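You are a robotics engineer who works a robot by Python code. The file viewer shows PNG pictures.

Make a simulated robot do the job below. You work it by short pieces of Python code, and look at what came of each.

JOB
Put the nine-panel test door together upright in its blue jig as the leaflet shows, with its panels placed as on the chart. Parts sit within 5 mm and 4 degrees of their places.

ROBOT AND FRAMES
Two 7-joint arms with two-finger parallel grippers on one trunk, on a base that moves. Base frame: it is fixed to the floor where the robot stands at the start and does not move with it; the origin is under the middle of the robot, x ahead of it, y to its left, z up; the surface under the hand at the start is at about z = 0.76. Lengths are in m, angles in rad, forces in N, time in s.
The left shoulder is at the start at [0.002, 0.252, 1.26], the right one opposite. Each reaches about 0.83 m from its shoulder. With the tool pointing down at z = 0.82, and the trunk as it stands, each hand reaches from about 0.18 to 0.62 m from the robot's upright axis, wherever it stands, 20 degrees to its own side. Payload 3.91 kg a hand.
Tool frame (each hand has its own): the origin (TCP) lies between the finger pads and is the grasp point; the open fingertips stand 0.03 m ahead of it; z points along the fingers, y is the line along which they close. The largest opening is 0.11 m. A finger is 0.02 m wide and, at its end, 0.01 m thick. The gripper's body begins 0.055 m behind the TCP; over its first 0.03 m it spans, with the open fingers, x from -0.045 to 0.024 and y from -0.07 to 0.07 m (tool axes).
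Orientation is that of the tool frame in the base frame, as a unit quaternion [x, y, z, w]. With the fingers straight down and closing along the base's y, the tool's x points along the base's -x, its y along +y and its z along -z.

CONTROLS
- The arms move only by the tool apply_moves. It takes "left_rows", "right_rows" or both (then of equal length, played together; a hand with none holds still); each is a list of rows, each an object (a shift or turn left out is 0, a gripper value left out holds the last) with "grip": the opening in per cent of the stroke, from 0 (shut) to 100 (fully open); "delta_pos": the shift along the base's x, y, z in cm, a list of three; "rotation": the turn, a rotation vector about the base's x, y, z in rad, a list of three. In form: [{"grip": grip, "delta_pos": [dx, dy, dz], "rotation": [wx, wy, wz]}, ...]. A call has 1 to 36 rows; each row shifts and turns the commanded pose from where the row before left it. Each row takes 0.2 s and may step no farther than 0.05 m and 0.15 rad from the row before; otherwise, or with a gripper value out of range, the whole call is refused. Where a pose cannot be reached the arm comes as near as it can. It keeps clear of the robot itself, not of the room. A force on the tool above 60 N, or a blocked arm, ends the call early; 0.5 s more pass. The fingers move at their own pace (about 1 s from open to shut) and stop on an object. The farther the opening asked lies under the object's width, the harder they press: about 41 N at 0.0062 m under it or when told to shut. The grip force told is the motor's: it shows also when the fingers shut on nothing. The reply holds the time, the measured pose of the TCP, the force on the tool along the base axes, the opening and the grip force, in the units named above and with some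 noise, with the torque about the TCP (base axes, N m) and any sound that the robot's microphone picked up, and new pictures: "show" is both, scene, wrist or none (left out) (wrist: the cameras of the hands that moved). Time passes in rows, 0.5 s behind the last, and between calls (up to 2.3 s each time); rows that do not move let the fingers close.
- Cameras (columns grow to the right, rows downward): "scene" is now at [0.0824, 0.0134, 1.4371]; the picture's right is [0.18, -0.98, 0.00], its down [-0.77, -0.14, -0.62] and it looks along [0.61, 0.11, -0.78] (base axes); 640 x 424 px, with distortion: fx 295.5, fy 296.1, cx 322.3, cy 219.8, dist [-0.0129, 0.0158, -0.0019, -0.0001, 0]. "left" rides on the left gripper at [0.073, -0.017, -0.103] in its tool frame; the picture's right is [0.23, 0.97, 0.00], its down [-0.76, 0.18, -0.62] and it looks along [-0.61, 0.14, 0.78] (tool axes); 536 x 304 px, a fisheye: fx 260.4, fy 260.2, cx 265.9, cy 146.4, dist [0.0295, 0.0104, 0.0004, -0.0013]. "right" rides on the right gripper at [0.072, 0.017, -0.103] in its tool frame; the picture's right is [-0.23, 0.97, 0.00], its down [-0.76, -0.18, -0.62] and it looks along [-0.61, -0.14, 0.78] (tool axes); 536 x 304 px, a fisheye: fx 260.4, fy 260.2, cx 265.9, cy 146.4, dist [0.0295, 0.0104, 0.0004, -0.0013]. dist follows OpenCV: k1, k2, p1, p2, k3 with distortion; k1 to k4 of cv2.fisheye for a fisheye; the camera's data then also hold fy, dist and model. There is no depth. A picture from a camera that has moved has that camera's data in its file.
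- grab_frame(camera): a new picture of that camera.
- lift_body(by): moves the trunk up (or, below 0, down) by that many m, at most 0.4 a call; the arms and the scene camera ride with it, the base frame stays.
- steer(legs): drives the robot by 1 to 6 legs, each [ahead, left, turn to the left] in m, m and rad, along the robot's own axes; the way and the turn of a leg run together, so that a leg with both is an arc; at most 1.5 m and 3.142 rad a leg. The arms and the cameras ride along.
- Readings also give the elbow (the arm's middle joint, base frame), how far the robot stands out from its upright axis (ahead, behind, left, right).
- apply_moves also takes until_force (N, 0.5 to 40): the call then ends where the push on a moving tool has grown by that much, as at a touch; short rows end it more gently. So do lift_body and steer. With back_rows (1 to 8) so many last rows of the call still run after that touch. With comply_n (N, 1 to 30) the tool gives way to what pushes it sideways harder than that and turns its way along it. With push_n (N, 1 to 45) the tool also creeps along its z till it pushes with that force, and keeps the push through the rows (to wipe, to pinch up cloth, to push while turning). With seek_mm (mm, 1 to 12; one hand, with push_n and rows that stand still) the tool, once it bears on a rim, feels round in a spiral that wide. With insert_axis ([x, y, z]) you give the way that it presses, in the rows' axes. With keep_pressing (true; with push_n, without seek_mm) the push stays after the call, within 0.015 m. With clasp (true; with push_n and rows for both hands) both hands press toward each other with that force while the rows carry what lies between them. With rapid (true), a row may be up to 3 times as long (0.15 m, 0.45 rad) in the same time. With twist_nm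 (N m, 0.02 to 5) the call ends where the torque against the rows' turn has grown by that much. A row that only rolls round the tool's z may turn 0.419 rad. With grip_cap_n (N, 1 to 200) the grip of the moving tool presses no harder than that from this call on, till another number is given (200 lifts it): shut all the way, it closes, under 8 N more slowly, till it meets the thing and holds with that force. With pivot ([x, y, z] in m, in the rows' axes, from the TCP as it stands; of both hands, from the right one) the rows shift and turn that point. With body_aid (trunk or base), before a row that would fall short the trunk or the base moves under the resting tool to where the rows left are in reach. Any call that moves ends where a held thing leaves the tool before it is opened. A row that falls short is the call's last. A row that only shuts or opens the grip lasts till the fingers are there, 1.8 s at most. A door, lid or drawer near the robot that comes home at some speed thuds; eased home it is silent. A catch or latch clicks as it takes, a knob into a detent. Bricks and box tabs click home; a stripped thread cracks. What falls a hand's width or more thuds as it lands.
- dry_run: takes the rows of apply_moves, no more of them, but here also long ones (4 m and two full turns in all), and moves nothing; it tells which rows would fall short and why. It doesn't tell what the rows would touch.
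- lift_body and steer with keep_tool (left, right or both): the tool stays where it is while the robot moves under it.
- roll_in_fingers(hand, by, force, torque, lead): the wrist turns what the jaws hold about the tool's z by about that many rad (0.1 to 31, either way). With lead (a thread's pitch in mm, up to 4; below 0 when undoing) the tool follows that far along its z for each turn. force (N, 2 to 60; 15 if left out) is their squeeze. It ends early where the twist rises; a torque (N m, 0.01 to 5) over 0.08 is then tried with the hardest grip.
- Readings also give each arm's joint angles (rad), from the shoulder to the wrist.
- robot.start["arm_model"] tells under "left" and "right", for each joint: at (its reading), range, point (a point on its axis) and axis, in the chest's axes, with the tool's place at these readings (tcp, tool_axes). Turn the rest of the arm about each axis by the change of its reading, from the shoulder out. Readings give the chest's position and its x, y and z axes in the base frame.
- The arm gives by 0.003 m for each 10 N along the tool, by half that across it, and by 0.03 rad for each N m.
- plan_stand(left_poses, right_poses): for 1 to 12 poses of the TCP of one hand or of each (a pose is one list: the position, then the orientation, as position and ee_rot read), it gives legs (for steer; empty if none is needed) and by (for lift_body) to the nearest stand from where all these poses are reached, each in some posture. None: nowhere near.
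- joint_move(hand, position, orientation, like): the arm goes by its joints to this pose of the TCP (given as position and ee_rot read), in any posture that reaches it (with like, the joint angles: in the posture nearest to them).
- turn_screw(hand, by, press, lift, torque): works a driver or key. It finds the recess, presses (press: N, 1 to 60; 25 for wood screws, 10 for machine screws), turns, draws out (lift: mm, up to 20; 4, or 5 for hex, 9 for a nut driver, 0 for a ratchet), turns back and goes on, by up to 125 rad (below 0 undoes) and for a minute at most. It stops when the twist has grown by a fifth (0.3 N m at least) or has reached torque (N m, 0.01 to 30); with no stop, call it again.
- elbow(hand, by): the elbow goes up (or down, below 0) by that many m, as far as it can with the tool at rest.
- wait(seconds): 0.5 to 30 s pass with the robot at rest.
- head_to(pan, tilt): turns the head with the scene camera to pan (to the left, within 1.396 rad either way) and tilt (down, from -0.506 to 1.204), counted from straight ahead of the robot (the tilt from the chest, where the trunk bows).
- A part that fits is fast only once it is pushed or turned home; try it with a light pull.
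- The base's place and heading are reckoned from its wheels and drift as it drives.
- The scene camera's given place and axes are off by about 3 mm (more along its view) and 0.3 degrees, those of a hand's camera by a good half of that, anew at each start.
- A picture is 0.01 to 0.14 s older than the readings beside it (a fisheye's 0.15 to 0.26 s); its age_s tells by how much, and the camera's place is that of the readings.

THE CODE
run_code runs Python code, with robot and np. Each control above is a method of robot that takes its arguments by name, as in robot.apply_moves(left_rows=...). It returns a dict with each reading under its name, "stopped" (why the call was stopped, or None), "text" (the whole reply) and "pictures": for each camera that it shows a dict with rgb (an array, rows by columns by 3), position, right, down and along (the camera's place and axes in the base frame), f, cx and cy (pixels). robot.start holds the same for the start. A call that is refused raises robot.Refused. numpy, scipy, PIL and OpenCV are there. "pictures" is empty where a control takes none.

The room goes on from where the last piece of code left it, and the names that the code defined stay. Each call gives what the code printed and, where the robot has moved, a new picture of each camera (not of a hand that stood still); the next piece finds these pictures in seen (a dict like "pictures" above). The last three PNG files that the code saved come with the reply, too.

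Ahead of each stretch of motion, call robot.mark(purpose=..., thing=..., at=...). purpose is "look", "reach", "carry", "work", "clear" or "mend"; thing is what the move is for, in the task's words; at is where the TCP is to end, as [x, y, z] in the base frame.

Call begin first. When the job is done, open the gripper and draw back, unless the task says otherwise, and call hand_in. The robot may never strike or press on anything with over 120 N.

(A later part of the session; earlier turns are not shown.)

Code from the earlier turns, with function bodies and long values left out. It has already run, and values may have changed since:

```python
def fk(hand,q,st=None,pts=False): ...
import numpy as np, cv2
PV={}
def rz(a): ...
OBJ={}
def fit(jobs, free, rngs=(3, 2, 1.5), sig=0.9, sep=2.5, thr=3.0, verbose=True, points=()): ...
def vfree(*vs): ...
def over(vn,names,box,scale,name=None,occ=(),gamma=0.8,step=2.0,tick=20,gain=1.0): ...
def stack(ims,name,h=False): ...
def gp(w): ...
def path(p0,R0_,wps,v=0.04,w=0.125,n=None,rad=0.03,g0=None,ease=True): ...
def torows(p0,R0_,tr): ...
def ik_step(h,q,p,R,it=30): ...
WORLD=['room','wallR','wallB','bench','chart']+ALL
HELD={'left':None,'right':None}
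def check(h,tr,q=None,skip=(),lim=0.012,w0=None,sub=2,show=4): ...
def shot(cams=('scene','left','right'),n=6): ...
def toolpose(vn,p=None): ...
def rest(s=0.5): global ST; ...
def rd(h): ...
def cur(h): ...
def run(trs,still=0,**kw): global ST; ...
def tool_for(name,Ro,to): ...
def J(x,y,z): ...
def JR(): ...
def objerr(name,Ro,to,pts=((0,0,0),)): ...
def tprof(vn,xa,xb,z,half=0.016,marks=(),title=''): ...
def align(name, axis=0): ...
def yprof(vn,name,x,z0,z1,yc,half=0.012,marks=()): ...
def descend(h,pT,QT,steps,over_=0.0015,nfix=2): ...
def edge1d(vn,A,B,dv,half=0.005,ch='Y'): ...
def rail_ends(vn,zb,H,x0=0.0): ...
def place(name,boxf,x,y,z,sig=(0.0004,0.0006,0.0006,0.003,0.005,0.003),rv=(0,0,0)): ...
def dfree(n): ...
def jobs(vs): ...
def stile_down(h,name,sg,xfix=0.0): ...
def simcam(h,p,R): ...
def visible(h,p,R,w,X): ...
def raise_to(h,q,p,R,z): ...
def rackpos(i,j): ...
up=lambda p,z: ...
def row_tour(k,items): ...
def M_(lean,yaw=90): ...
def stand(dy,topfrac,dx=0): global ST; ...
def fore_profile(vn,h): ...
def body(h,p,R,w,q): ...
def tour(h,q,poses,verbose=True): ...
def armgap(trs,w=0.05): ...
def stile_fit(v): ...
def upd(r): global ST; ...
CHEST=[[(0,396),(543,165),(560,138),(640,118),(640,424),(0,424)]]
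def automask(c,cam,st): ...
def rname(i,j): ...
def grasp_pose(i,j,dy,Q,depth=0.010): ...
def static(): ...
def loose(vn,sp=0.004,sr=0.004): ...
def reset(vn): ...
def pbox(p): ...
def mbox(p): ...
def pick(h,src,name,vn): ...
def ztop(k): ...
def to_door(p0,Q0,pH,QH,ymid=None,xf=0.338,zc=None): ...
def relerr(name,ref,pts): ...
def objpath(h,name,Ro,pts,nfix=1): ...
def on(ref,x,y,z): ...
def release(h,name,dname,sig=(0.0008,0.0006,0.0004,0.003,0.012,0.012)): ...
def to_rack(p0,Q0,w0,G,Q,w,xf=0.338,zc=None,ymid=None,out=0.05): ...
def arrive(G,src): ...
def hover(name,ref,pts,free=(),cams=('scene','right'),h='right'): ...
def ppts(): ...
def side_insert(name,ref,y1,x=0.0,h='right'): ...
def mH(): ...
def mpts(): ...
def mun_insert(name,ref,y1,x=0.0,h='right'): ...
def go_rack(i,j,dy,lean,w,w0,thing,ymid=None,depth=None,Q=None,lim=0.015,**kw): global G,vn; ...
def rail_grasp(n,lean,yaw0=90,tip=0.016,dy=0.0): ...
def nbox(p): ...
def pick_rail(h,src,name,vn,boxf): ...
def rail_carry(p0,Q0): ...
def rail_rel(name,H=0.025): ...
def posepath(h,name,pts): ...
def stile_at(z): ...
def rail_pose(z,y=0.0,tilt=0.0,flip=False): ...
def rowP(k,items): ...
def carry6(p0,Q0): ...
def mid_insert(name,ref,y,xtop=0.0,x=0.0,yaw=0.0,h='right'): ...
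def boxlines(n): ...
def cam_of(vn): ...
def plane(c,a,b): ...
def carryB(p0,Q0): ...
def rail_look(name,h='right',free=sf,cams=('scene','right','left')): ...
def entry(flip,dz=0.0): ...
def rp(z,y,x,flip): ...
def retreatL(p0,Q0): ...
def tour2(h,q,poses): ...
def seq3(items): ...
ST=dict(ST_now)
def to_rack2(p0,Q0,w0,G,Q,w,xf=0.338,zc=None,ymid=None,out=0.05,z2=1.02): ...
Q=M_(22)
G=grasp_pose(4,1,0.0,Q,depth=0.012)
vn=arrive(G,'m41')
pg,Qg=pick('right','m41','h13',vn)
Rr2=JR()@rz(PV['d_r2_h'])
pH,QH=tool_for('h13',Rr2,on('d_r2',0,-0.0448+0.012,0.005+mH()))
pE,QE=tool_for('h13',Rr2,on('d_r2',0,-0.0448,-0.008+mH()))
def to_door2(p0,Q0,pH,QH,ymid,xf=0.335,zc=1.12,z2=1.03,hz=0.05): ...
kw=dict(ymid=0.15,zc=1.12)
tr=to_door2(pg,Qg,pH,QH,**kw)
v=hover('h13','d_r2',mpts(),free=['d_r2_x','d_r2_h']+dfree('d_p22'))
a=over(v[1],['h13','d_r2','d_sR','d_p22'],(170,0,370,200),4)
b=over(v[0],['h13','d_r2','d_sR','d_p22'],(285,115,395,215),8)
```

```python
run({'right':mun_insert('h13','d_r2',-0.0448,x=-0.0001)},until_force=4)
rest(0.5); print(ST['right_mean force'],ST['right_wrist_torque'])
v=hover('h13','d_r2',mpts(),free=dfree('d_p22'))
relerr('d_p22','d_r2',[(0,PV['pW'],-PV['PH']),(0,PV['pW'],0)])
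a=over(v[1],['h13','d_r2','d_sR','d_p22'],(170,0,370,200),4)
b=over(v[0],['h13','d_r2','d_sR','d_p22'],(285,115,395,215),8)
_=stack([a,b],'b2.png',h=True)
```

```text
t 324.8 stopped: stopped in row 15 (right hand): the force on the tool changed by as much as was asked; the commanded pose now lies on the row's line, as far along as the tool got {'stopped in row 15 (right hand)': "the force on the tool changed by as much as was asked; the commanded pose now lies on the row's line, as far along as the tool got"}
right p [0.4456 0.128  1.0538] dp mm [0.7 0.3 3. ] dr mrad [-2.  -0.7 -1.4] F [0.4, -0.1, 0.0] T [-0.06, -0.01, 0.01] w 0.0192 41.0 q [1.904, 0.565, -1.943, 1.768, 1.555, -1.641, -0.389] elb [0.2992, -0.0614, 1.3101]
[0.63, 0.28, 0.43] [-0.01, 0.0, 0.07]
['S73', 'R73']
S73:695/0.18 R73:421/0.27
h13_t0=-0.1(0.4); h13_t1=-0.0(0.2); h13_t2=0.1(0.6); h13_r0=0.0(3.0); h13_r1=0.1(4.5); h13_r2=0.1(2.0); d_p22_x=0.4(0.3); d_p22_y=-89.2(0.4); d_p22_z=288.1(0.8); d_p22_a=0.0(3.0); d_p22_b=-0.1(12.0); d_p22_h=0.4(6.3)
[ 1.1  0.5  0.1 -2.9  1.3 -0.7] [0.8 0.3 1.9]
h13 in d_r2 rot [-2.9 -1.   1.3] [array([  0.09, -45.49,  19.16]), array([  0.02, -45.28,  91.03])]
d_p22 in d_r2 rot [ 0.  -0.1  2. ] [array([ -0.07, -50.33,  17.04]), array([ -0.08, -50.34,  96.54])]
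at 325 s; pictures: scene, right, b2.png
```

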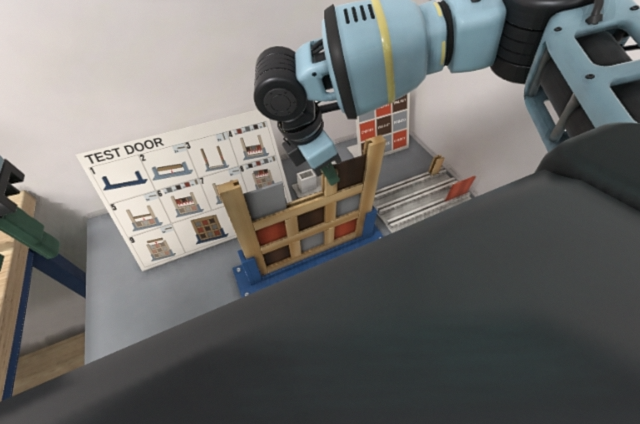

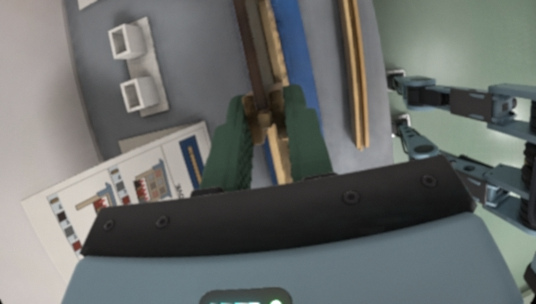

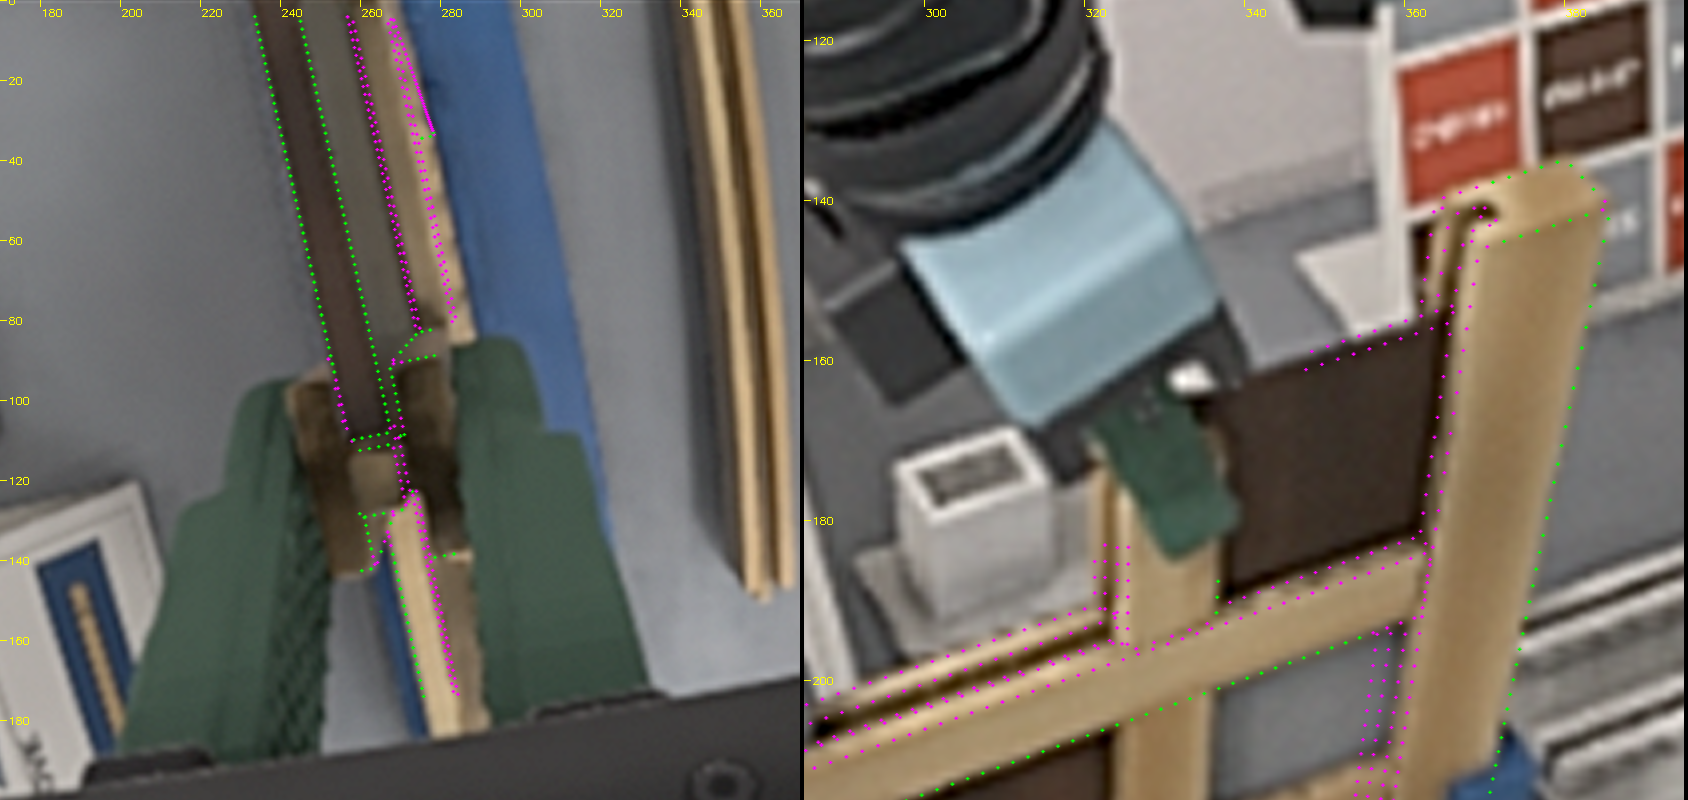

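```python
release('right','h13','d_m21'); place('d_m21',mbox,0.0005,-0.0454,0.2812,sig=(0.0008,0.0006,0.0006,0.003,0.012,0.012))
Q=M_(19); G=grasp_pose(4,2,0.0,Q,depth=0.007); print(G)
p0,Q0=cur('right'); W=np.array([0.505,-0.265,0.995])
wps=[(p0-0.015*Q0.apply([0,0,1])+[0,0,0.035],Q0,gp(0.036)),(np.array([0.335,0.10,1.10]),Q0,gp(0.036)),(np.array([0.335,-0.10,1.03]),Q,gp(0.036)),(W,Q,gp(0.036))]
tr=[(p0,Q0,gp(0.036))]+path(p0,Q0,wps,g0=gp(0.036),rad=[0.025,0.06,0.06],v=0.038)
o=check('right',tr,lim=0.04,w0=0.036,show=3)
print(robot.dry_run(right_rows=torows(p0,Q0,tr))['text'][:600])
pD=on('d_r2',0,0.0448,0.0647-0.007)-0.02*Q.apply([0,0,1])
qq,_e=ik_step('right',np.array(ST['right_joint angles']),pD,Q,100); _=check('right',[(pD,Q,gp(0.036))],q=qq,lim=0.04,w0=0.036,show=0)
```

```text
d_m21 [  0.5 -45.3 282.6]
[ 0.5458 -0.2995  0.8558]
2 tcp [0.443 0.131 1.094] q [ 1.97  0.57 -1.91  1.78  1.62 -1.7  -0.4 ] elb [ 0.295 -0.062  1.332] err 0.0000
5 tcp [0.359 0.101 1.099] q [ 2.03  0.75 -1.91  2.14  1.64 -1.72 -0.23] elb [ 0.259 -0.114  1.338] err 0.0000
8 tcp [0.335 0.015 1.07 ] q [ 2.03  1.05 -2.    2.26  1.48 -1.69 -0.39] elb [ 0.191 -0.183  1.311] err 0.0000
11 tcp [ 0.341 -0.084  1.036] q [ 2.01  1.32 -2.08  2.16  1.31 -1.61 -0.71] elb [ 0.118 -0.223  1.281] err 0.0000
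14 tcp [ 0.401 -0.164  1.016] q [ 1.97  1.28 -2.1   1.81  1.3  -1.47 -1.  ] elb [ 0.128 -0.22   1.279] err 0.0000
17 tcp [ 0.477 -0.238  1.001] q [ 1.86  1.1  -2.09  1.29  1.42 -1.31 -1.31] elb [ 0.184 -0.192  1.276] err 0.0000
19 tcp [ 0.505 -0.265  0.995] q [ 1.79  0.99 -2.07  1.04  1.49 -1.26 -1.46] elb [ 0.213 -0.172  1.266] err 0.0000
right 20 rows; near: {'finger-d_p22': '14@2', 'finger-d_m21': '7@2', 'body-d_sR': '35@11'} maxerr 0.0000
every row is in reach
right 1 rows; near: {'body-d_sL': '18@0', 'finger-d_p20': '15@0'} maxerr 0.0000
at 325 s; pictures: scene
```

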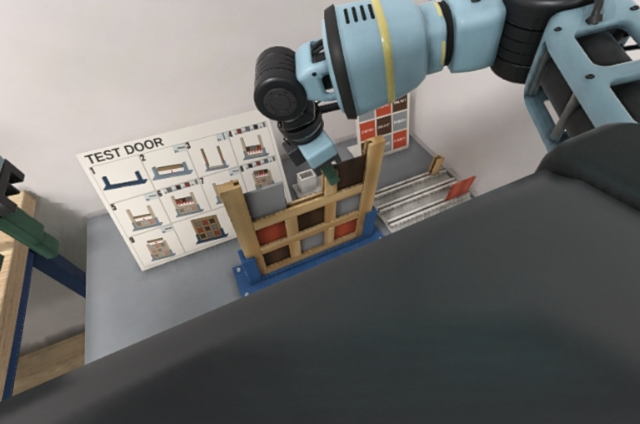

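```python
robot.mark(purpose='reach',thing='muntin',at=[float(a) for a in G])
run({'right':tr})
upd(robot.lift_body(by=-0.05)); print(ST['chest position'],ST['chest axes'])
p0,Q0=cur('right')
tr=path(p0,Q0,[(G+[0,0,0.055],Q,gp(0.036)),(G,Q,gp(0.036))],g0=gp(0.036),rad=0.025,v=0.03)
o=check('right',tr,lim=0.04,w0=0.036,show=2)
print(robot.dry_run(right_rows=torows(p0,Q0,tr))['text'][:600])
```

```text
t 330.0 stopped: None {}
right p [ 0.5045 -0.2661  0.9944] dp mm [-0.5 -1.1 -0.6] dr mrad [3.4 3.  0.6] F [0.1, -0.4, -0.8] T [-0.01, 0.02, 0.03] w 0.0363 0.1 q [1.773, 0.998, -2.033, 1.03, 1.475, -1.276, -1.47] elb [0.2147, -0.173, 1.2602]
t
331.2
None
('left', [0.354, 0.5301, 1.1404], [1.756, 0.737, -0.983, 2.239, -1.384, 2.011, -1.728], [0.3, 0.8031, 1.1908])
('right', [0.5055, -0.2648, 0.9434], [1.398, 1.134, -1.096, 1.246, 1.044, -1.56, -1.482], [0.1995, -0.1979, 1.1422])
[0.0028, 0.3386, 0.004]
[0.555, 0.28, 0.534, 0.671]
[0.0232, 0.3442, 1.2153] [[0.9496, 0.0065, -0.3133], [-0.0068, 1.0, 0.0], [0.3133, 0.0022, 0.9497]]
1 tcp [ 0.525 -0.282  0.927] q [ 1.42  1.05 -1.11  1.05  1.01 -1.5  -1.57] elb [ 0.221 -0.181  1.135] err 0.0000
3 tcp [ 0.546 -0.3    0.887] q [ 1.43  0.9  -1.12  0.75  0.99 -1.37 -1.7 ] elb [ 0.255 -0.151  1.12 ] err 0.0000
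5 tcp [ 0.546 -0.3    0.856] q [ 1.4   0.85 -1.12  0.65  0.99 -1.3  -1.72] elb [ 0.263 -0.139  1.107] err 0.0000
right 6 rows; near: {'cam-wallR': '23@3', 'finger-m42': '8@4'} maxerr 0.0000
every row is in reach
at 331 s; pictures: scene, right, left
```

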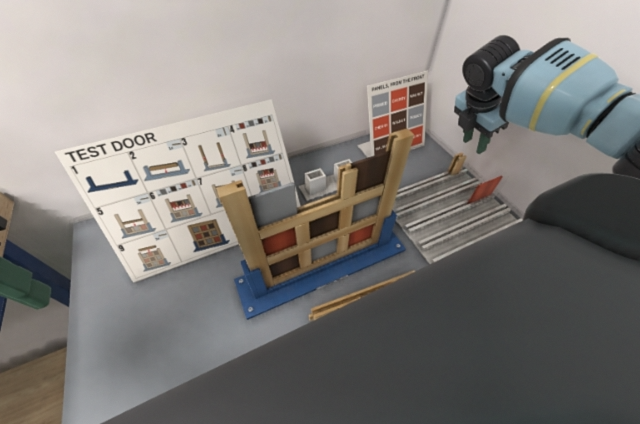

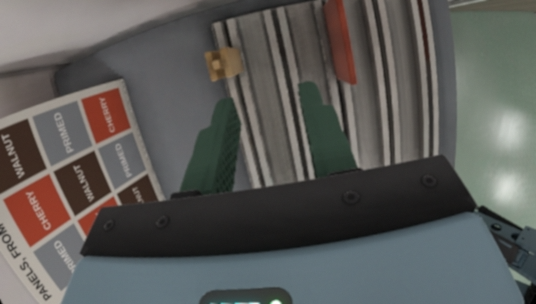

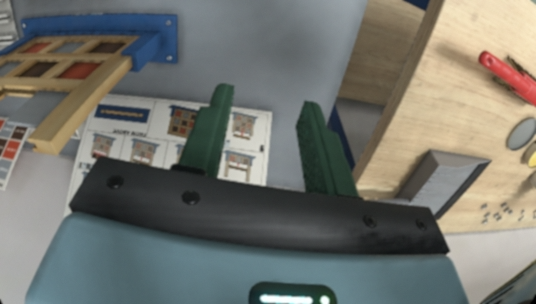

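```python
print(CHEST)
CHEST_TOP=CHEST
q=o[-1][0]; HELD['right']=None
def seq4(items,first=True):
    P=[]
    for n,(nm,(i,j),dy,lean,yd,hz) in enumerate(items):
        Q=M_(lean); g=grasp_pose(i,j,dy,Q); d=J(0,yd+dy,0.216+(0.0715 if i<3 else 0.0647)-0.01)-0.02*Q.apply([0,0,1])
        mid=np.array([0.335,-0.09,1.03]); m2=np.array([0.335,0.16,d[2]+hz-0.01])
        if n: P+=[(np.array([0.335,0.16,1.1]),Q,''),(mid,Q,''),(up(g,0.95),Q,''),(g,Q,f'{nm}@rack')]
        P+=[(up(g,0.98),Q,''),(mid,Q,''),(m2,Q,'m2'),(up(d,d[2]+hz),Q,''),(d,Q,f'{nm}@door'),(up(d,d[2]+0.05),Q,'')]
    return P
Qc=M_(8,90+np.degrees(PV['rC_h']-PV['jh'])); gC=OBJ['rC'](PV)[1]+[0,0,0.05]
tail=[(np.array([0.33,0.14,1.05]),Qc,''),(gC,Qc,'C@table'),(np.array([0.33,0.14,1.15]),M_(8),''),(J(0,0,0.41),M_(8),''),(J(0,0,0.33),M_(8),'C@door')]
for ez in (None,1.17,1.2):
    qq=q if ez is None else raise_to('right',q,G,Q,ez)
    print(np.round(qq,2),np.round(fk('right',qq,pts=True)[2][3],3))
    tour2('right',qq,[(G,Q)]+seq4([('mL',(4,2),0,19,0.0448,0.06),('M',(2,2),0.015,14,0,0.125)])+tail)
```

```text
[[(0, 396), (543, 165), (560, 138), (640, 118), (640, 424), (0, 424)]]
[ 1.4   0.85 -1.12  0.65  0.99 -1.3  -1.72] [ 0.263 -0.139  1.107]
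m2:147fsR J3<1.50 J4 2.26 J6<1.99 | mL@door:57wsL J3<1.56 J4 1.81 J6<2.00 | M@rack:25clR J3<1.68 J4 1.33 J6<1.99 | m2:192usR J3<1.66 J4 2.18 J6<2.00 | M@door:85wsL J3<1.60 J4 1.88 J6<2.00 | C@table:54fsR J3<1.89 J4 2.14 J6<1.89 | C@door:128csR J3<1.85 J4 1.90 J6<1.92
[ 1.82  0.8  -2.38  0.65  1.91 -0.98 -1.68] [ 0.291 -0.13   1.17 ]
m2:154wsL J3<2.56 J4 2.26 J6<1.68 | mL@door:57wsL J3<2.15 J4 1.81 J6<1.53 | M@rack:25clR J3<2.56 J4 1.33 J6<1.67 | m2:218wsL J3<2.56 J4 2.18 J6<1.68 | M@door:85wsL J3<2.19 J4 1.88 J6<1.59 | C@table:38fsR J3<2.53 J4 2.14 J6<1.44 | C@door:128csR J3<2.51 J4 1.90 J6<1.48
[ 1.86  0.76 -2.57  0.65  2.08 -0.93 -1.71] [ 0.298 -0.123  1.178]
m2:154wsL J3<2.56 J4 2.26 J6<1.68 | mL@door:57wsL J3<2.15 J4 1.81 J6<1.53 | M@rack:25clR J3<2.56 J4 1.33 J6<1.68 | m2:218wsL J3<2.56 J4 2.18 J6<1.68 | M@door:85wsL J3<2.19 J4 1.88 J6<1.59 | C@table:38fsR J3<2.53 J4 2.14 J6<1.44 | C@door:128csR J3<2.51 J4 1.90 J6<1.48
at 331 s; pictures: none, as the robot has not moved
```

```python
CHEST=[[(85,424),(520,213),(535,190),(575,170),(640,172),(640,424)]]
run({'right':tr},still=4)
v=shot(('right','scene')); vn=v[0]
for k in v: loose(k,0.002,0.003)
for k in v: fit([(k,static(),('leaf',))],vfree(k),rngs=(5,3,2),sep=4,verbose=False)
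fit([(vn,static(),('leaf',))],vfree(vn)+['m42_dy','m42_b'],rngs=(2,1.5))
for k in v: print(np.round([PV[a]*1000 for a in vfree(k)],1))
print(np.round((toolpose(vn)[0]-G)*1000,1),np.round((toolpose(vn)[0]-rd('right')[0])*1000,1))
_=over(vn,['m42','p22','rack'],(150,0,400,220),4,'b3.png')
door=[n for n in WORLD if n.startswith('d_')]+['jig']
_=over(v[1],door+['rC','rack'],(200,110,480,330),5,'b2.png')
```

```text
t 333.4 stopped: None {'left_mean force': [-0.11, 0.03, -0.05], 'right_mean force': [0.24, -0.2, 0.1]}
right p [ 0.5441 -0.2987  0.8559] dp mm [-1.7  0.8  0.1] dr mrad [ 2.  -1.6 -1.5] F [0.2, 0.2, -0.4] T [-0.02, -0.03, -0.01] w 0.0363 0.1 q [1.386, 0.86, -1.103, 0.672, 0.979, -1.302, -1.714] elb [0.2614, -0.1414, 1.1048]
['R74', 'S74']
R74:773/0.21
m42_dy=-0.0(0.3); m42_b=-3.6(1.9)
[ 1.   0.9  0.3 -0.4 -1.  -1.7]
[-0.3  0.7  0.4  1.8  0.4  2.4]
[-1.4 -0.1  0.9] [ 0.3 -1.   0.8]
at 333 s; pictures: scene, right, b3.png, b2.png
```

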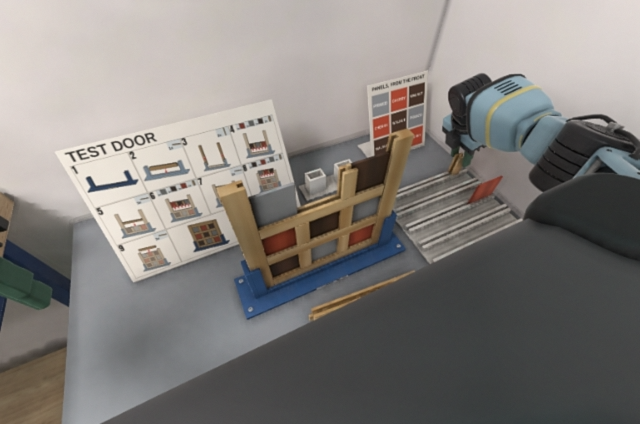

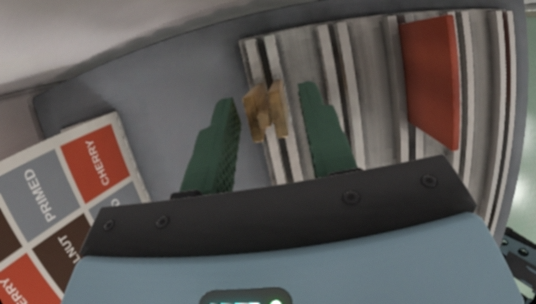

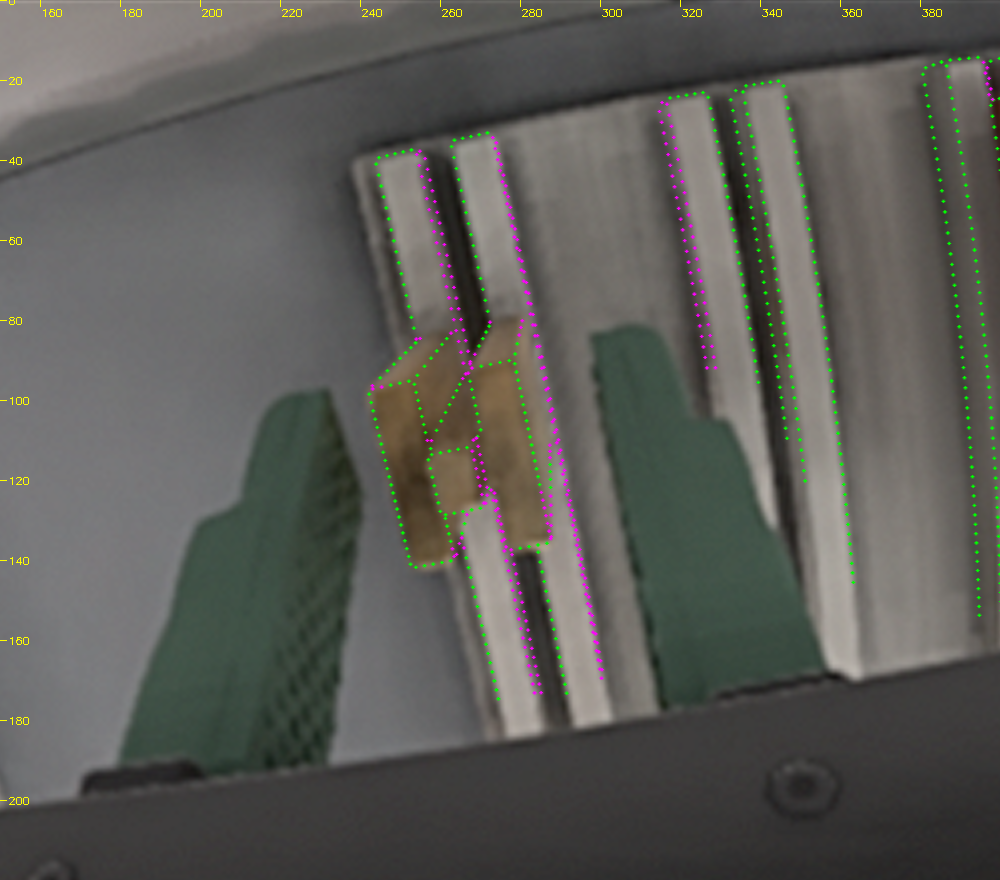

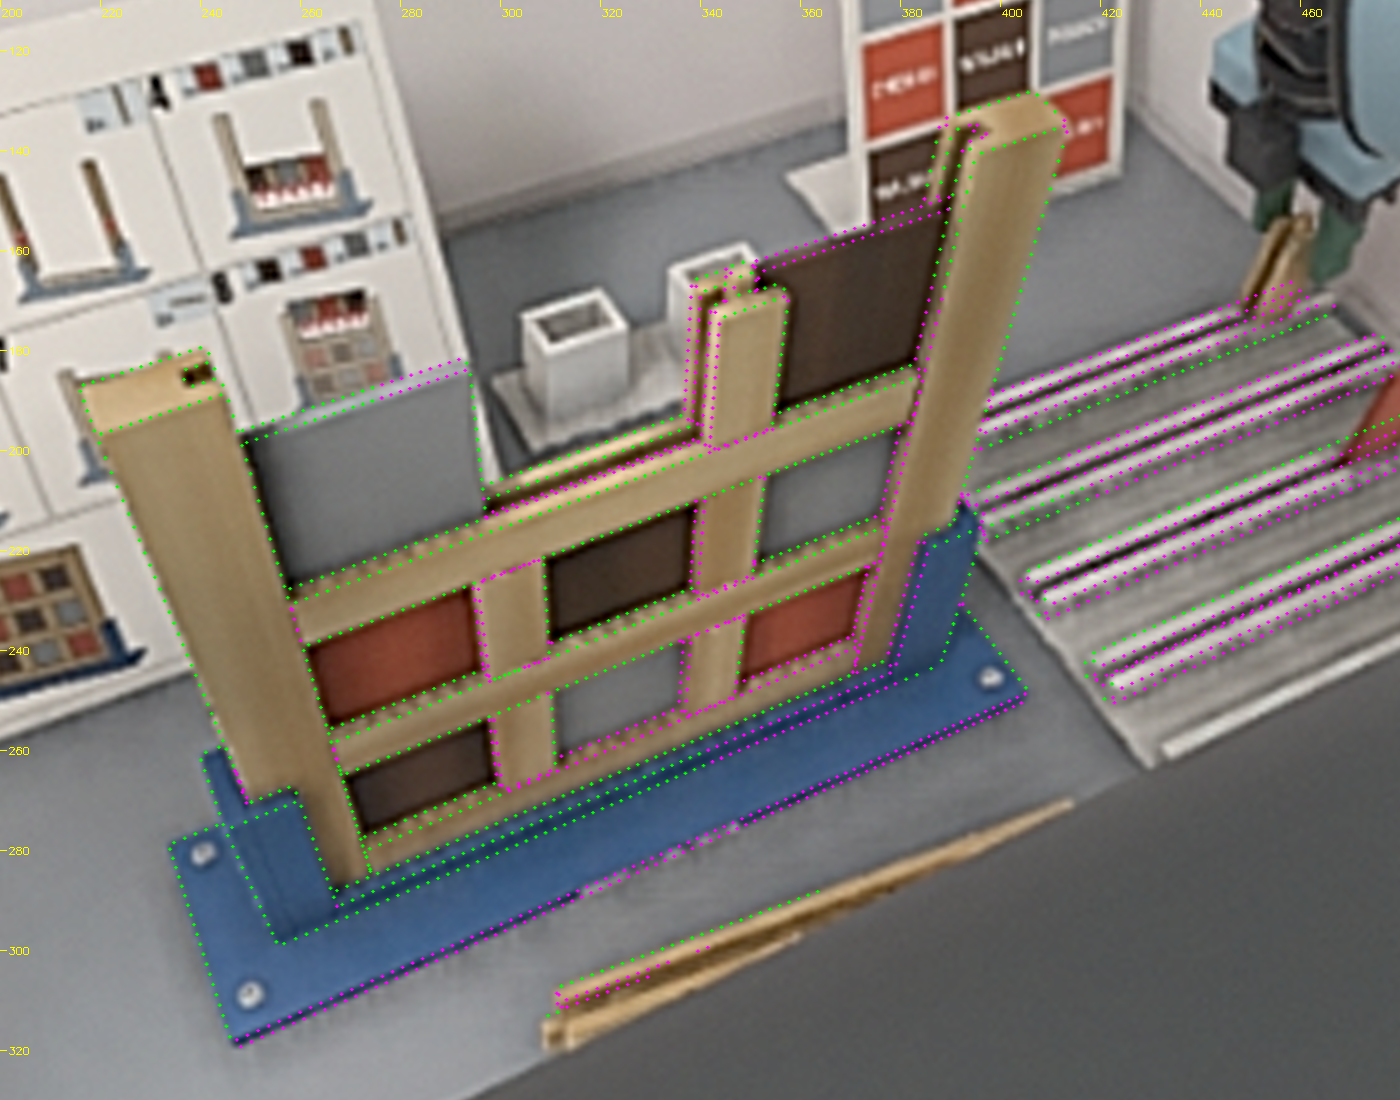

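```python
pg,Qg=pick('right','m42','h14',vn)
Rr2=JR()@rz(PV['d_r2_h'])
pH,QH=tool_for('h14',Rr2,on('d_r2',0,0.0448-0.013,0.005+mH())); print(pH)
pE,QE=tool_for('h14',Rr2,on('d_r2',0,0.0448,-0.008+mH()))
kw=dict(ymid=0.16,zc=1.115,z2=1.01,hz=0.045)
tr=to_door2(pg,Qg,pH,QH,**kw)
o=check('right',tr,lim=0.04,w0=0.02,show=3); armgap({'right':tr})
_=check('right',path(pH,QH,[(pE,QE)]),q=o[-1][0],lim=0.04,w0=0.036,show=0)
print(robot.dry_run(right_rows=torows(*cur('right'),tr+[(pE,QE,None)]))['text'][:800])
```

```text
top in tool mm [ 1.9 -1.1 14.2]
[0.4458 0.2025 1.0753]
2 tcp [ 0.545 -0.3    0.934] q [ 1.48  0.96 -1.09  0.85  0.98 -1.47 -1.69] elb [ 0.247 -0.163  1.137] err 0.0000
5 tcp [ 0.495 -0.249  0.981] q [ 1.42  1.18 -1.06  1.37  1.06 -1.66 -1.43] elb [ 0.187 -0.205  1.154] err 0.0000
8 tcp [ 0.418 -0.173  0.995] q [ 1.33  1.37 -1.04  1.88  1.17 -1.74 -1.1 ] elb [ 0.133 -0.228  1.173] err 0.0000
11 tcp [ 0.349 -0.093  1.012] q [ 1.32  1.43 -1.03  2.26  1.27 -1.84 -0.79] elb [ 0.116 -0.233  1.183] err 0.0000
14 tcp [0.335 0.004 1.049] q [ 1.78  1.2  -1.37  2.38  1.48 -1.97 -0.41] elb [ 0.194 -0.207  1.198] err 0.0000
17 tcp [0.335 0.105 1.092] q [ 2.    0.85 -1.46  2.33  1.74 -1.99 -0.06] elb [ 0.287 -0.136  1.238] err 0.0000
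20 tcp [0.382 0.178 1.117] q [ 2.06  0.58 -1.47  2.07  1.77 -2.   -0.05] elb [ 0.336 -0.063  1.261] err 0.0000
23 tcp [0.446 0.203 1.088] q [ 2.    0.47 -1.53  1.82  1.62 -1.96 -0.22] elb [ 0.354 -0.029  1.245] err 0.0000
24 tcp [0.446 0.203 1.075] q [ 1.98  0.47 -1.55  1.82  1.6  -1.94 -0.21] elb [ 0.354 -0.03   1.238] err 0.0000
right 25 rows; near: {'held-room': '18@0', 'cam-wallR': '23@0', 'held-rack': '-0@0', 'body-d_sR': '31@12', 'finger-d_p20': '11@24', 'held-d_p20': '6@23', 'held-d_r2': '5@24', 'held-d_p10': '27@24', 'held-d_m10': '23@24', 'held-d_p11': '24@24', 'body-d_sL': '36@24'} maxerr 0.0000
arm gap 159 mm ('body', 'wrist', 24)
right 3 rows; near: {'body-d_sL': '18@2', 'held-d_p10': '10@2', 'held-d_m10': '9@2', 'held-d_p11': '11@2', 'held-d_r2': '-0@2', 'finger-d_p20': '15@1', 'held-d_p20': '1@1'} maxerr 0.0000
every row is in reach
at 333 s; pictures: scene
```

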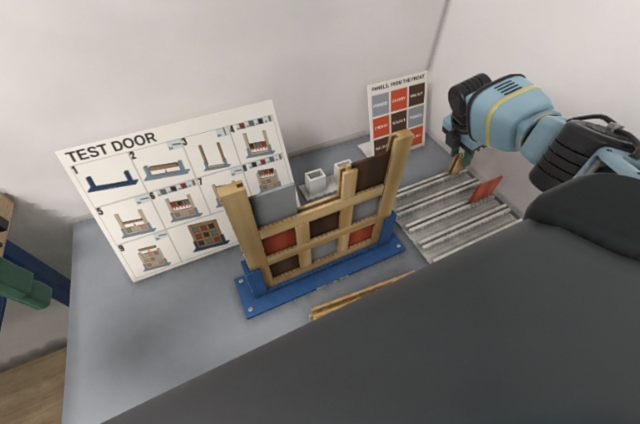

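```python
r=run({'right':[(pg,Qg,gp(0.03)),(pg,Qg,0)]})
assert 0.017<ST['right_gripper_width']<0.022
robot.mark(purpose='carry',thing='muntin',at=[float(a) for a in pE])
run({'right':to_door2(*cur('right'),pH,QH,**kw)},still=4)
place('d_p20',pbox,0.0006,0.0888,0.2880,sig=(0.0008,0.0006,0.0008,0.003,0.012,0.012))
v=hover('h14','d_r2',mpts(),free=['d_r2_x','d_r2_h']+dfree('d_p20')+dfree('d_m21'))
relerr('d_p20','d_r2',[(0,-PV['pW'],-PV['PH']),(0,-PV['pW'],0)]); relerr('d_m21','d_r2',mpts())
row2=['d_r2','d_sL','d_sR','d_p20','d_p22','d_m21']
a=over(v[1],['h14']+row2,(170,0,370,200),4)
b=over(v[0],['h14']+row2,(240,130,360,240),7)
_=stack([a,b],'b1.png',h=True)
```

```text
t 334.0 stopped: None {}
right p [ 0.5459 -0.2991  0.8559] dp mm [ 0.4  0.6 -0.8] dr mrad [ 2.3  0.5 -1.7] F [-0.1, -0.3, -0.2] T [0.01, 0.02, 0.02] w 0.0192 41.0 q [1.391, 0.852, -1.103, 0.653, 0.979, -1.299, -1.723] elb [0.2592, -0.137, 1.1045]
t 340.2 stopped: None {'left_mean force': [0.1, 0.08, 0.04], 'right_mean force': [0.03, 0.02, -0.38]}
right p [0.4466 0.2032 1.0739] dp mm [ 0.8  0.7 -1.4] dr mrad [ 2.3  1.1 -0.4] F [0.1, 0.6, 0.0] T [-0.01, -0.03, -0.01] w 0.0191 41.0 q [2.224, 0.436, -1.855, 1.815, 1.763, -1.691, -0.244] elb [0.3411, -0.0211, 1.3087]
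['S75', 'R75']
S75:1029/0.16 R75:352/0.22
h14_t0=-0.4(0.4); h14_t1=-0.0(0.2); h14_t2=-0.3(0.6); h14_r0=0.1(2.8); h14_r1=0.3(4.1); h14_r2=0.1(2.0); d_r2_x=0.7(0.2); d_r2_h=-0.9(2.2); d_p20_x=0.5(0.4); d_p20_y=88.8(0.4); d_p20_z=287.8(0.6); d_p20_a=-0.0(2.9); d_p20_b=2.2(10.6); d_p20_h=2.5(9.4); d_m21_x=0.5(0.4); d_m21_y=-45.4(0.5); d_m21_z=281.2(0.5); d_m21_a=0.0(3.0); d_m21_b=0.1(8.5); d_m21_h=0.5(11.7)
[-0.3  0.1  0.6 -1.1 -1.4 -0.1] [ 0.4 -0.5  1.6]
h14 in d_r2 rot [-0.1  1.9  0.3] [array([ 0.99, 32.37, 30.36]), array([  1.13,  32.38, 102.23])]
d_p20 in d_r2 rot [-0.   2.2  3.4] [array([-0.33, 49.92, 16.71]), array([-0.16, 49.92, 96.21])]
d_m21 in d_r2 rot [0.  0.1 1.4] [array([ -0.17, -45.36,  17.72]), array([ -0.16, -45.36,  89.6 ])]
at 340 s; pictures: scene, right, b1.png
```

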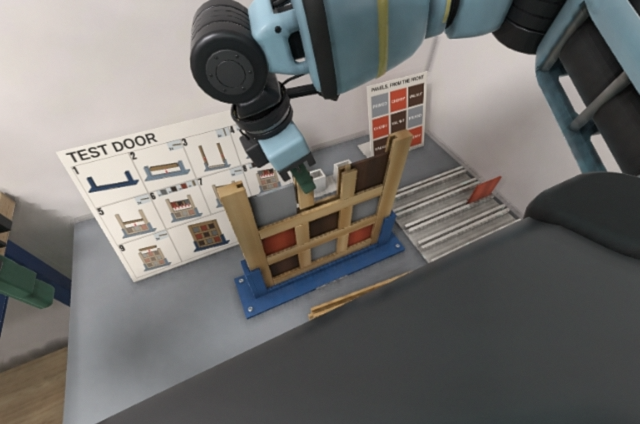

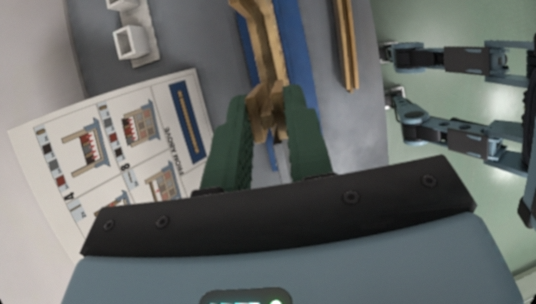

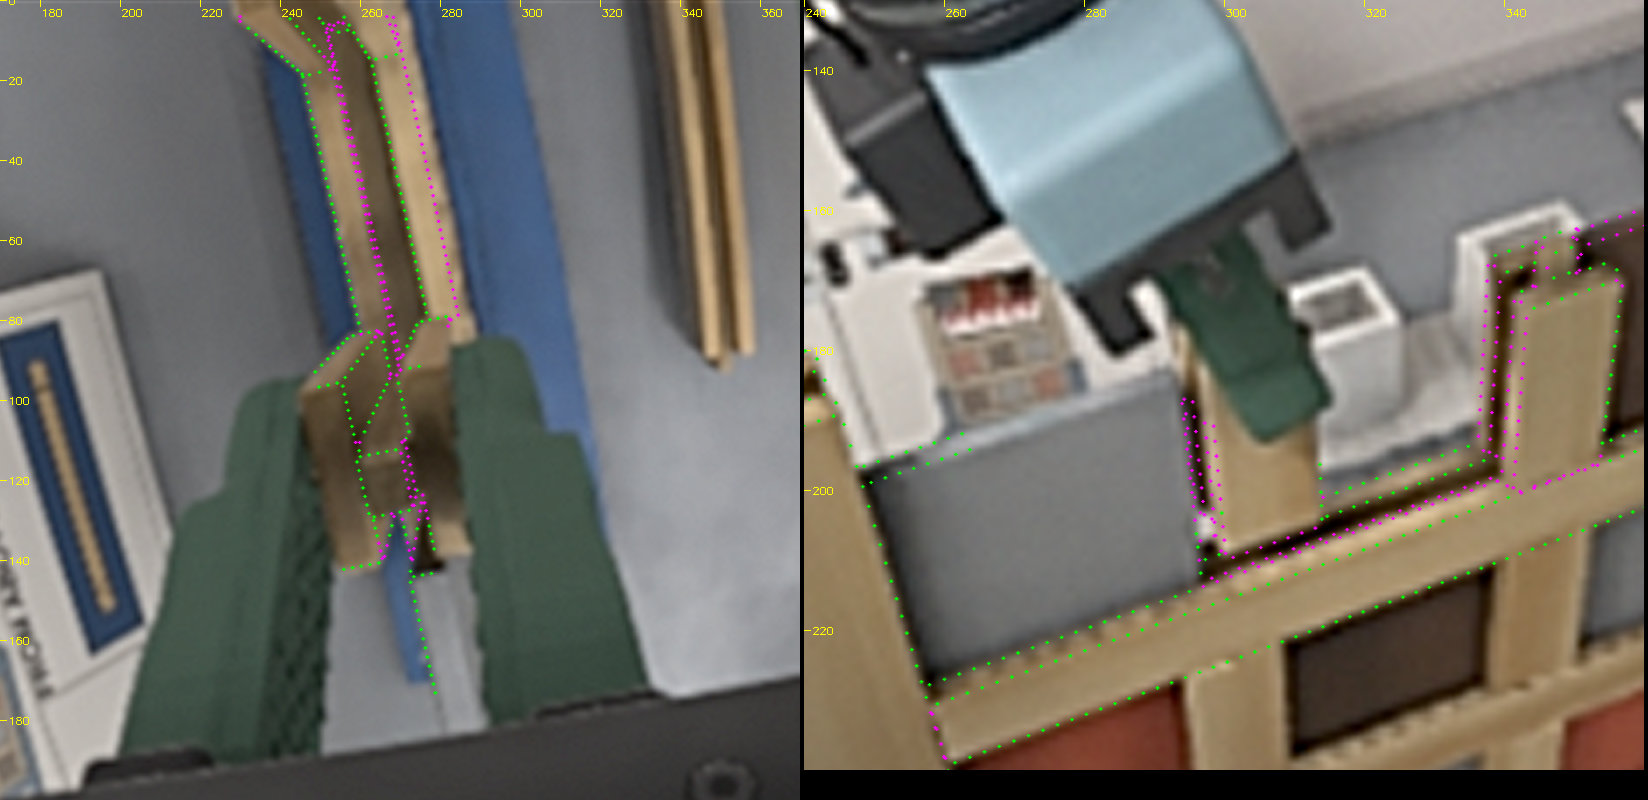

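```python
run({'right':mun_insert('h14','d_r2',0.0447,x=-0.0001)},until_force=4)
rest(0.5); print(ST['right_mean force'],ST['right_wrist_torque'])
v=hover('h14','d_r2',mpts(),free=dfree('d_p20'))
relerr('d_p20','d_r2',[(0,-PV['pW'],-PV['PH']),(0,-PV['pW'],0)])
a=over(v[1],['h14']+row2,(170,0,370,200),4)
b=over(v[0],['h14']+row2,(240,130,360,240),7)
_=stack([a,b],'b2.png',h=True)
```

```text
t 343.4 stopped: stopped in row 14 (right hand): the force on the tool changed by as much as was asked; the commanded pose now lies on the row's line, as far along as the tool got {'stopped in row 14 (right hand)': "the force on the tool changed by as much as was asked; the commanded pose now lies on the row's line, as far along as the tool got"}
right p [0.4458 0.2153 1.0612] dp mm [-0.1  0.3  3. ] dr mrad [ 0.5  2.5 -1.4] F [0.8, 0.2, 0.6] T [-0.02, 0.02, 0.01] w 0.0191 41.1 q [2.192, 0.403, -1.857, 1.805, 1.745, -1.677, -0.218] elb [0.3493, -0.0097, 1.2996]
[0.43, 0.22, 0.14] [0.02, -0.01, -0.02]
['S76', 'R76']
S76:1016/0.16 R76:338/0.21
h14_t0=-0.5(0.4); h14_t1=0.1(0.2); h14_t2=-0.3(0.6); h14_r0=0.0(2.8); h14_r1=0.9(4.3); h14_r2=0.0(2.0); d_p20_x=0.1(0.3); d_p20_y=88.7(0.4); d_p20_z=287.8(0.7); d_p20_a=0.0(3.0); d_p20_b=-0.0(12.0); d_p20_h=-1.7(9.9)
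[-0.1  0.1  0.4 -0.8  0.4  0.4] [-0.3 -0.6  0.4]
h14 in d_r2 rot [-1.   1.6  0.7] [array([-0.72, 44.29, 16.39]), array([-0.61, 44.36, 88.26])]
d_p20 in d_r2 rot [ 0.  -0.  -0.8] [array([-0.67, 49.82, 16.77]), array([-0.67, 49.82, 96.27])]
at 344 s; pictures: scene, right, b2.png
```

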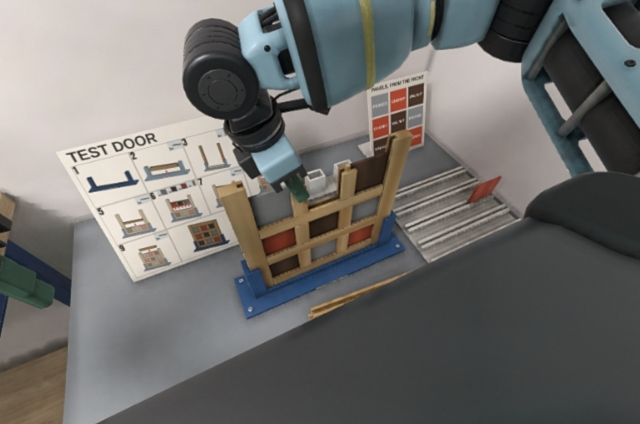

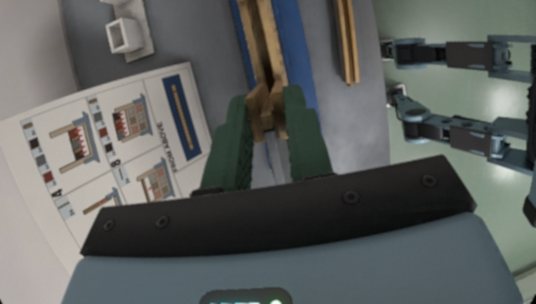

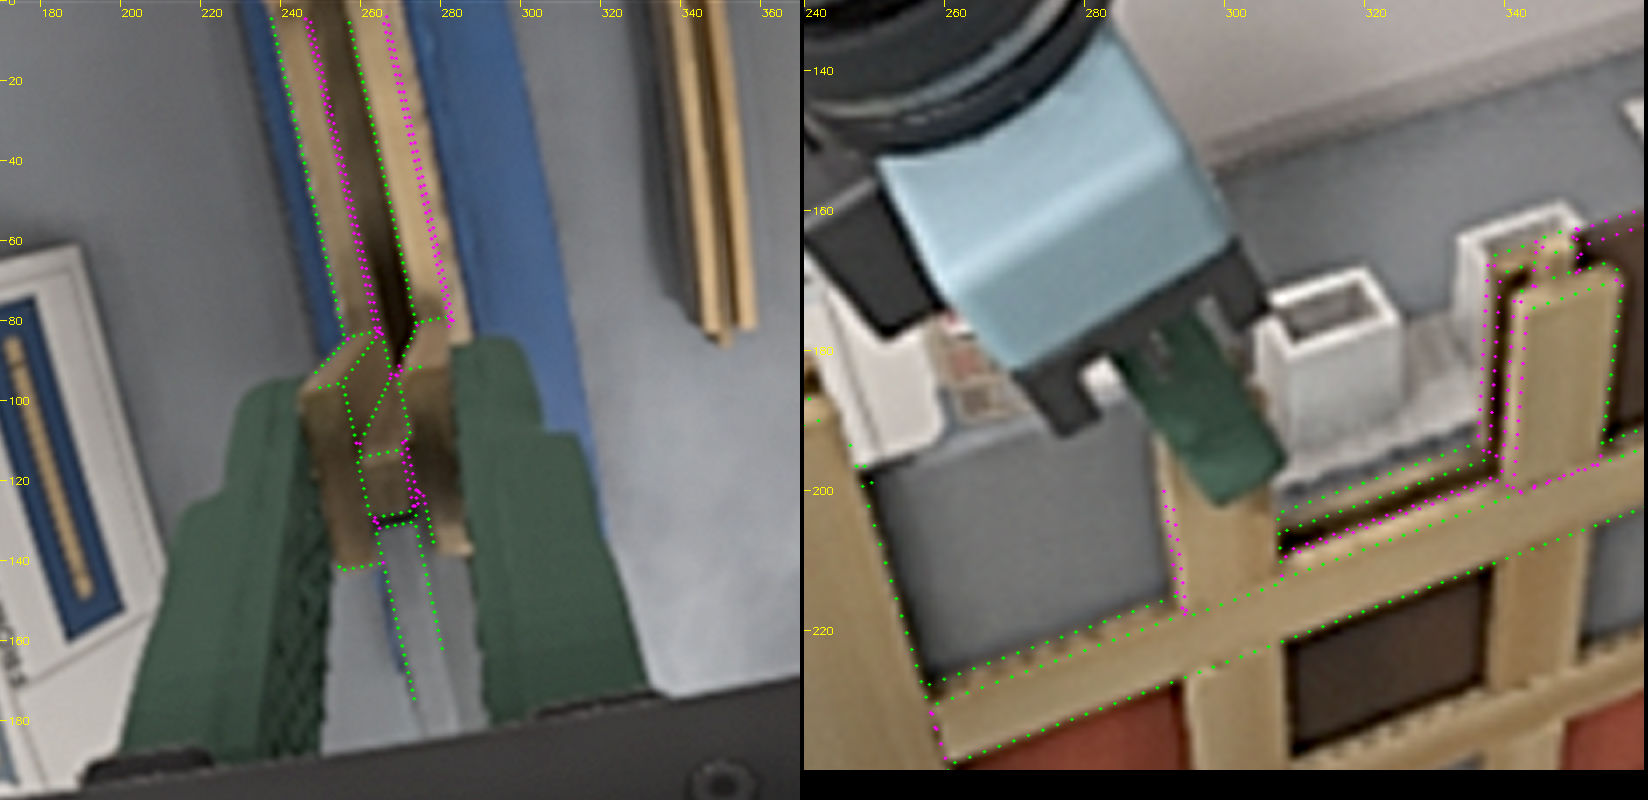

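```python
release('right','h14','d_m20'); place('d_m20',mbox,0.0001,0.0443,0.2810,sig=(0.0008,0.0006,0.0006,0.003,0.012,0.012))
Q=M_(15); G=grasp_pose(2,2,0.013,Q)
tr=to_rack2(*cur('right'),0.036,G,Q,0.022,xf=0.335,zc=1.10,ymid=0.16)
_=check('right',tr,lim=0.04,w0=0.036,show=3)
print(robot.dry_run(right_rows=torows(*cur('right'),tr))['text'][:600])
```

```text
d_m20 [  0.1  44.4 279.8]
2 tcp [0.443 0.217 1.099] q [ 2.25  0.4  -1.82  1.79  1.81 -1.73 -0.23] elb [ 0.343 -0.01   1.319] err 0.0000
5 tcp [0.36  0.168 1.101] q [ 2.31  0.6  -1.8   2.17  1.86 -1.72 -0.06] elb [ 0.312 -0.071  1.326] err 0.0000
8 tcp [0.335 0.076 1.074] q [ 2.31  0.95 -1.88  2.37  1.72 -1.73 -0.19] elb [ 0.247 -0.16   1.293] err 0.0000
11 tcp [ 0.335 -0.031  1.041] q [ 2.3   1.33 -1.98  2.36  1.49 -1.74 -0.55] elb [ 0.149 -0.223  1.243] err 0.0000
14 tcp [ 0.353 -0.131  1.004] q [ 2.26  1.53 -2.04  2.16  1.33 -1.65 -0.93] elb [ 0.089 -0.239  1.213] err 0.0000
17 tcp [ 0.4   -0.221  0.959] q [ 2.18  1.47 -2.1   1.78  1.3  -1.43 -1.2 ] elb [ 0.107 -0.236  1.214] err 0.0000
20 tcp [ 0.436 -0.287  0.896] q [ 2.02  1.31 -2.17  1.4   1.41 -1.15 -1.39] elb [ 0.156 -0.222  1.209] err 0.0000
22 tcp [ 0.436 -0.287  0.855] q [ 1.92  1.25 -2.2   1.33  1.44 -1.04 -1.38] elb [ 0.173 -0.216  1.198] err 0.0000
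right 23 rows; near: {'body-d_sL': '18@0', 'finger-d_p20': '14@2', 'finger-d_m20': '8@0', 'body-d_sR': '36@12', 'cam-wallR': '25@21', 'finger-p22': '8@21'} maxerr 0.0000
every row is in reach
at 344 s; pictures: scene
```

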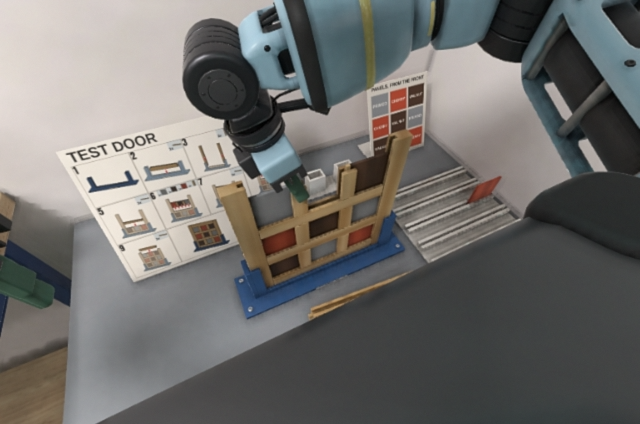

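```python
robot.mark(purpose='reach',thing='cherry panel',at=[float(a) for a in G])
run({'right':tr},still=4)
vn=arrive(G,'p22')
_=over(vn,['p22','rack'],(150,0,400,220),4,'b3.png')
pg,Qg=pick('right','p22','h15',vn)
Rr2=JR()@rz(PV['d_r2_h'])
pH,QH=tool_for('h15',Rr2,on('d_r2',-0.0003,-0.0005,0.078+PV['PH'])); print(pH)
pE,QE=tool_for('h15',Rr2,on('d_r2',0,0,-0.008+PV['PH']))
kw=dict(ymid=0.14,zc=1.175,z2=1.04,hz=0.035)
tr=to_door2(pg,Qg,pH,QH,**kw)
o=check('right',tr,lim=0.04,w0=0.005,show=3); armgap({'right':tr})
_=check('right',path(pH,QH,[(pE,QE)]),q=o[-1][0],lim=0.04,w0=0.02,show=0)
print(robot.dry_run(right_rows=torows(*cur('right'),tr+[(pE,QE,None)]))['text'][:800])
```

```text
t 349.7 stopped: None {'left_mean force': [-0.2, 0.09, 0.1], 'right_mean force': [0.12, -0.21, -0.22]}
right p [ 0.4351 -0.2871  0.8552] dp mm [-0.7  0.3 -0.1] dr mrad [ 0.8 -4.3 -2.6] F [0.2, -0.2, -0.4] T [-0.03, 0.0, 0.01] w 0.0222 0.1 q [1.894, 1.26, -2.155, 1.328, 1.426, -1.045, -1.375] elb [0.1698, -0.217, 1.1956]
['R77']
R77:721/0.16
p22_dy=-0.7(0.4); p22_b=-1.0(1.7)
[ 0.5  0.6  1.3 -1.6  0.2  1.9] [-0.4 -0.1  0.4]
top in tool mm [15.2 -0.3 14.1]
[0.4454 0.1822 1.1528]
2 tcp [ 0.436 -0.287  0.932] q [ 2.07  1.35 -2.1   1.44  1.39 -1.26 -1.41] elb [ 0.144 -0.227  1.214] err 0.0000
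5 tcp [ 0.405 -0.228  0.992] q [ 2.22  1.48 -2.04  1.76  1.33 -1.51 -1.25] elb [ 0.105 -0.236  1.218] err 0.0000
8 tcp [ 0.358 -0.136  1.024] q [ 2.28  1.52 -2.    2.13  1.36 -1.69 -0.96] elb [ 0.09  -0.239  1.217] err 0.0000
11 tcp [ 0.335 -0.043  1.068] q [ 2.35  1.37 -1.93  2.34  1.55 -1.8  -0.62] elb [ 0.135 -0.228  1.244] err 0.0000
14 tcp [0.335 0.051 1.123] q [ 2.42  1.06 -1.82  2.34  1.83 -1.8  -0.32] elb [ 0.212 -0.183  1.301] err 0.0000
17 tcp [0.352 0.136 1.171] q [ 2.46  0.75 -1.74  2.17  2.   -1.79 -0.18] elb [ 0.268 -0.112  1.351] err 0.0000
20 tcp [0.439 0.18  1.182] q [ 2.4   0.54 -1.75  1.79  1.93 -1.81 -0.35] elb [ 0.31  -0.051  1.355] err 0.0000
22 tcp [0.445 0.182 1.153] q [ 2.35  0.53 -1.78  1.81  1.88 -1.76 -0.34] elb [ 0.317 -0.049  1.342] err 0.0000
right 23 rows; near: {'held-room': '12@0', 'cam-wallR': '25@0', 'held-wallR': '35@0', 'held-rack': '1@0', 'body-d_sR': '39@11', 'held-d_m21': '6@22', 'held-d_p20': '13@22', 'held-d_p22': '13@22', 'held-d_m20': '6@22'} maxerr 0.0000
arm gap 208 mm ('body', 'wrist', 22)
right 5 rows; near: {'held-d_p20': '11@3', 'held-d_p22': '11@0', 'held-d_m21': '1@4', 'held-d_m20': '0@4', 'finger-d_m20': '8@4', 'held-d_r2': '-0@4', 'finger-d_p20': '23@4', 'finger-d_m21': '34@3', 'held-d_p10': '15@4', 'held-d_p12': '16@4', 'held-d_m11': '9@4', 'held-d_m10': '10@4', 'held-d_p11': '11@4'} maxerr 0.0000
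every row is in reach
at 350 s; pictures: scene, right, b3.png
```

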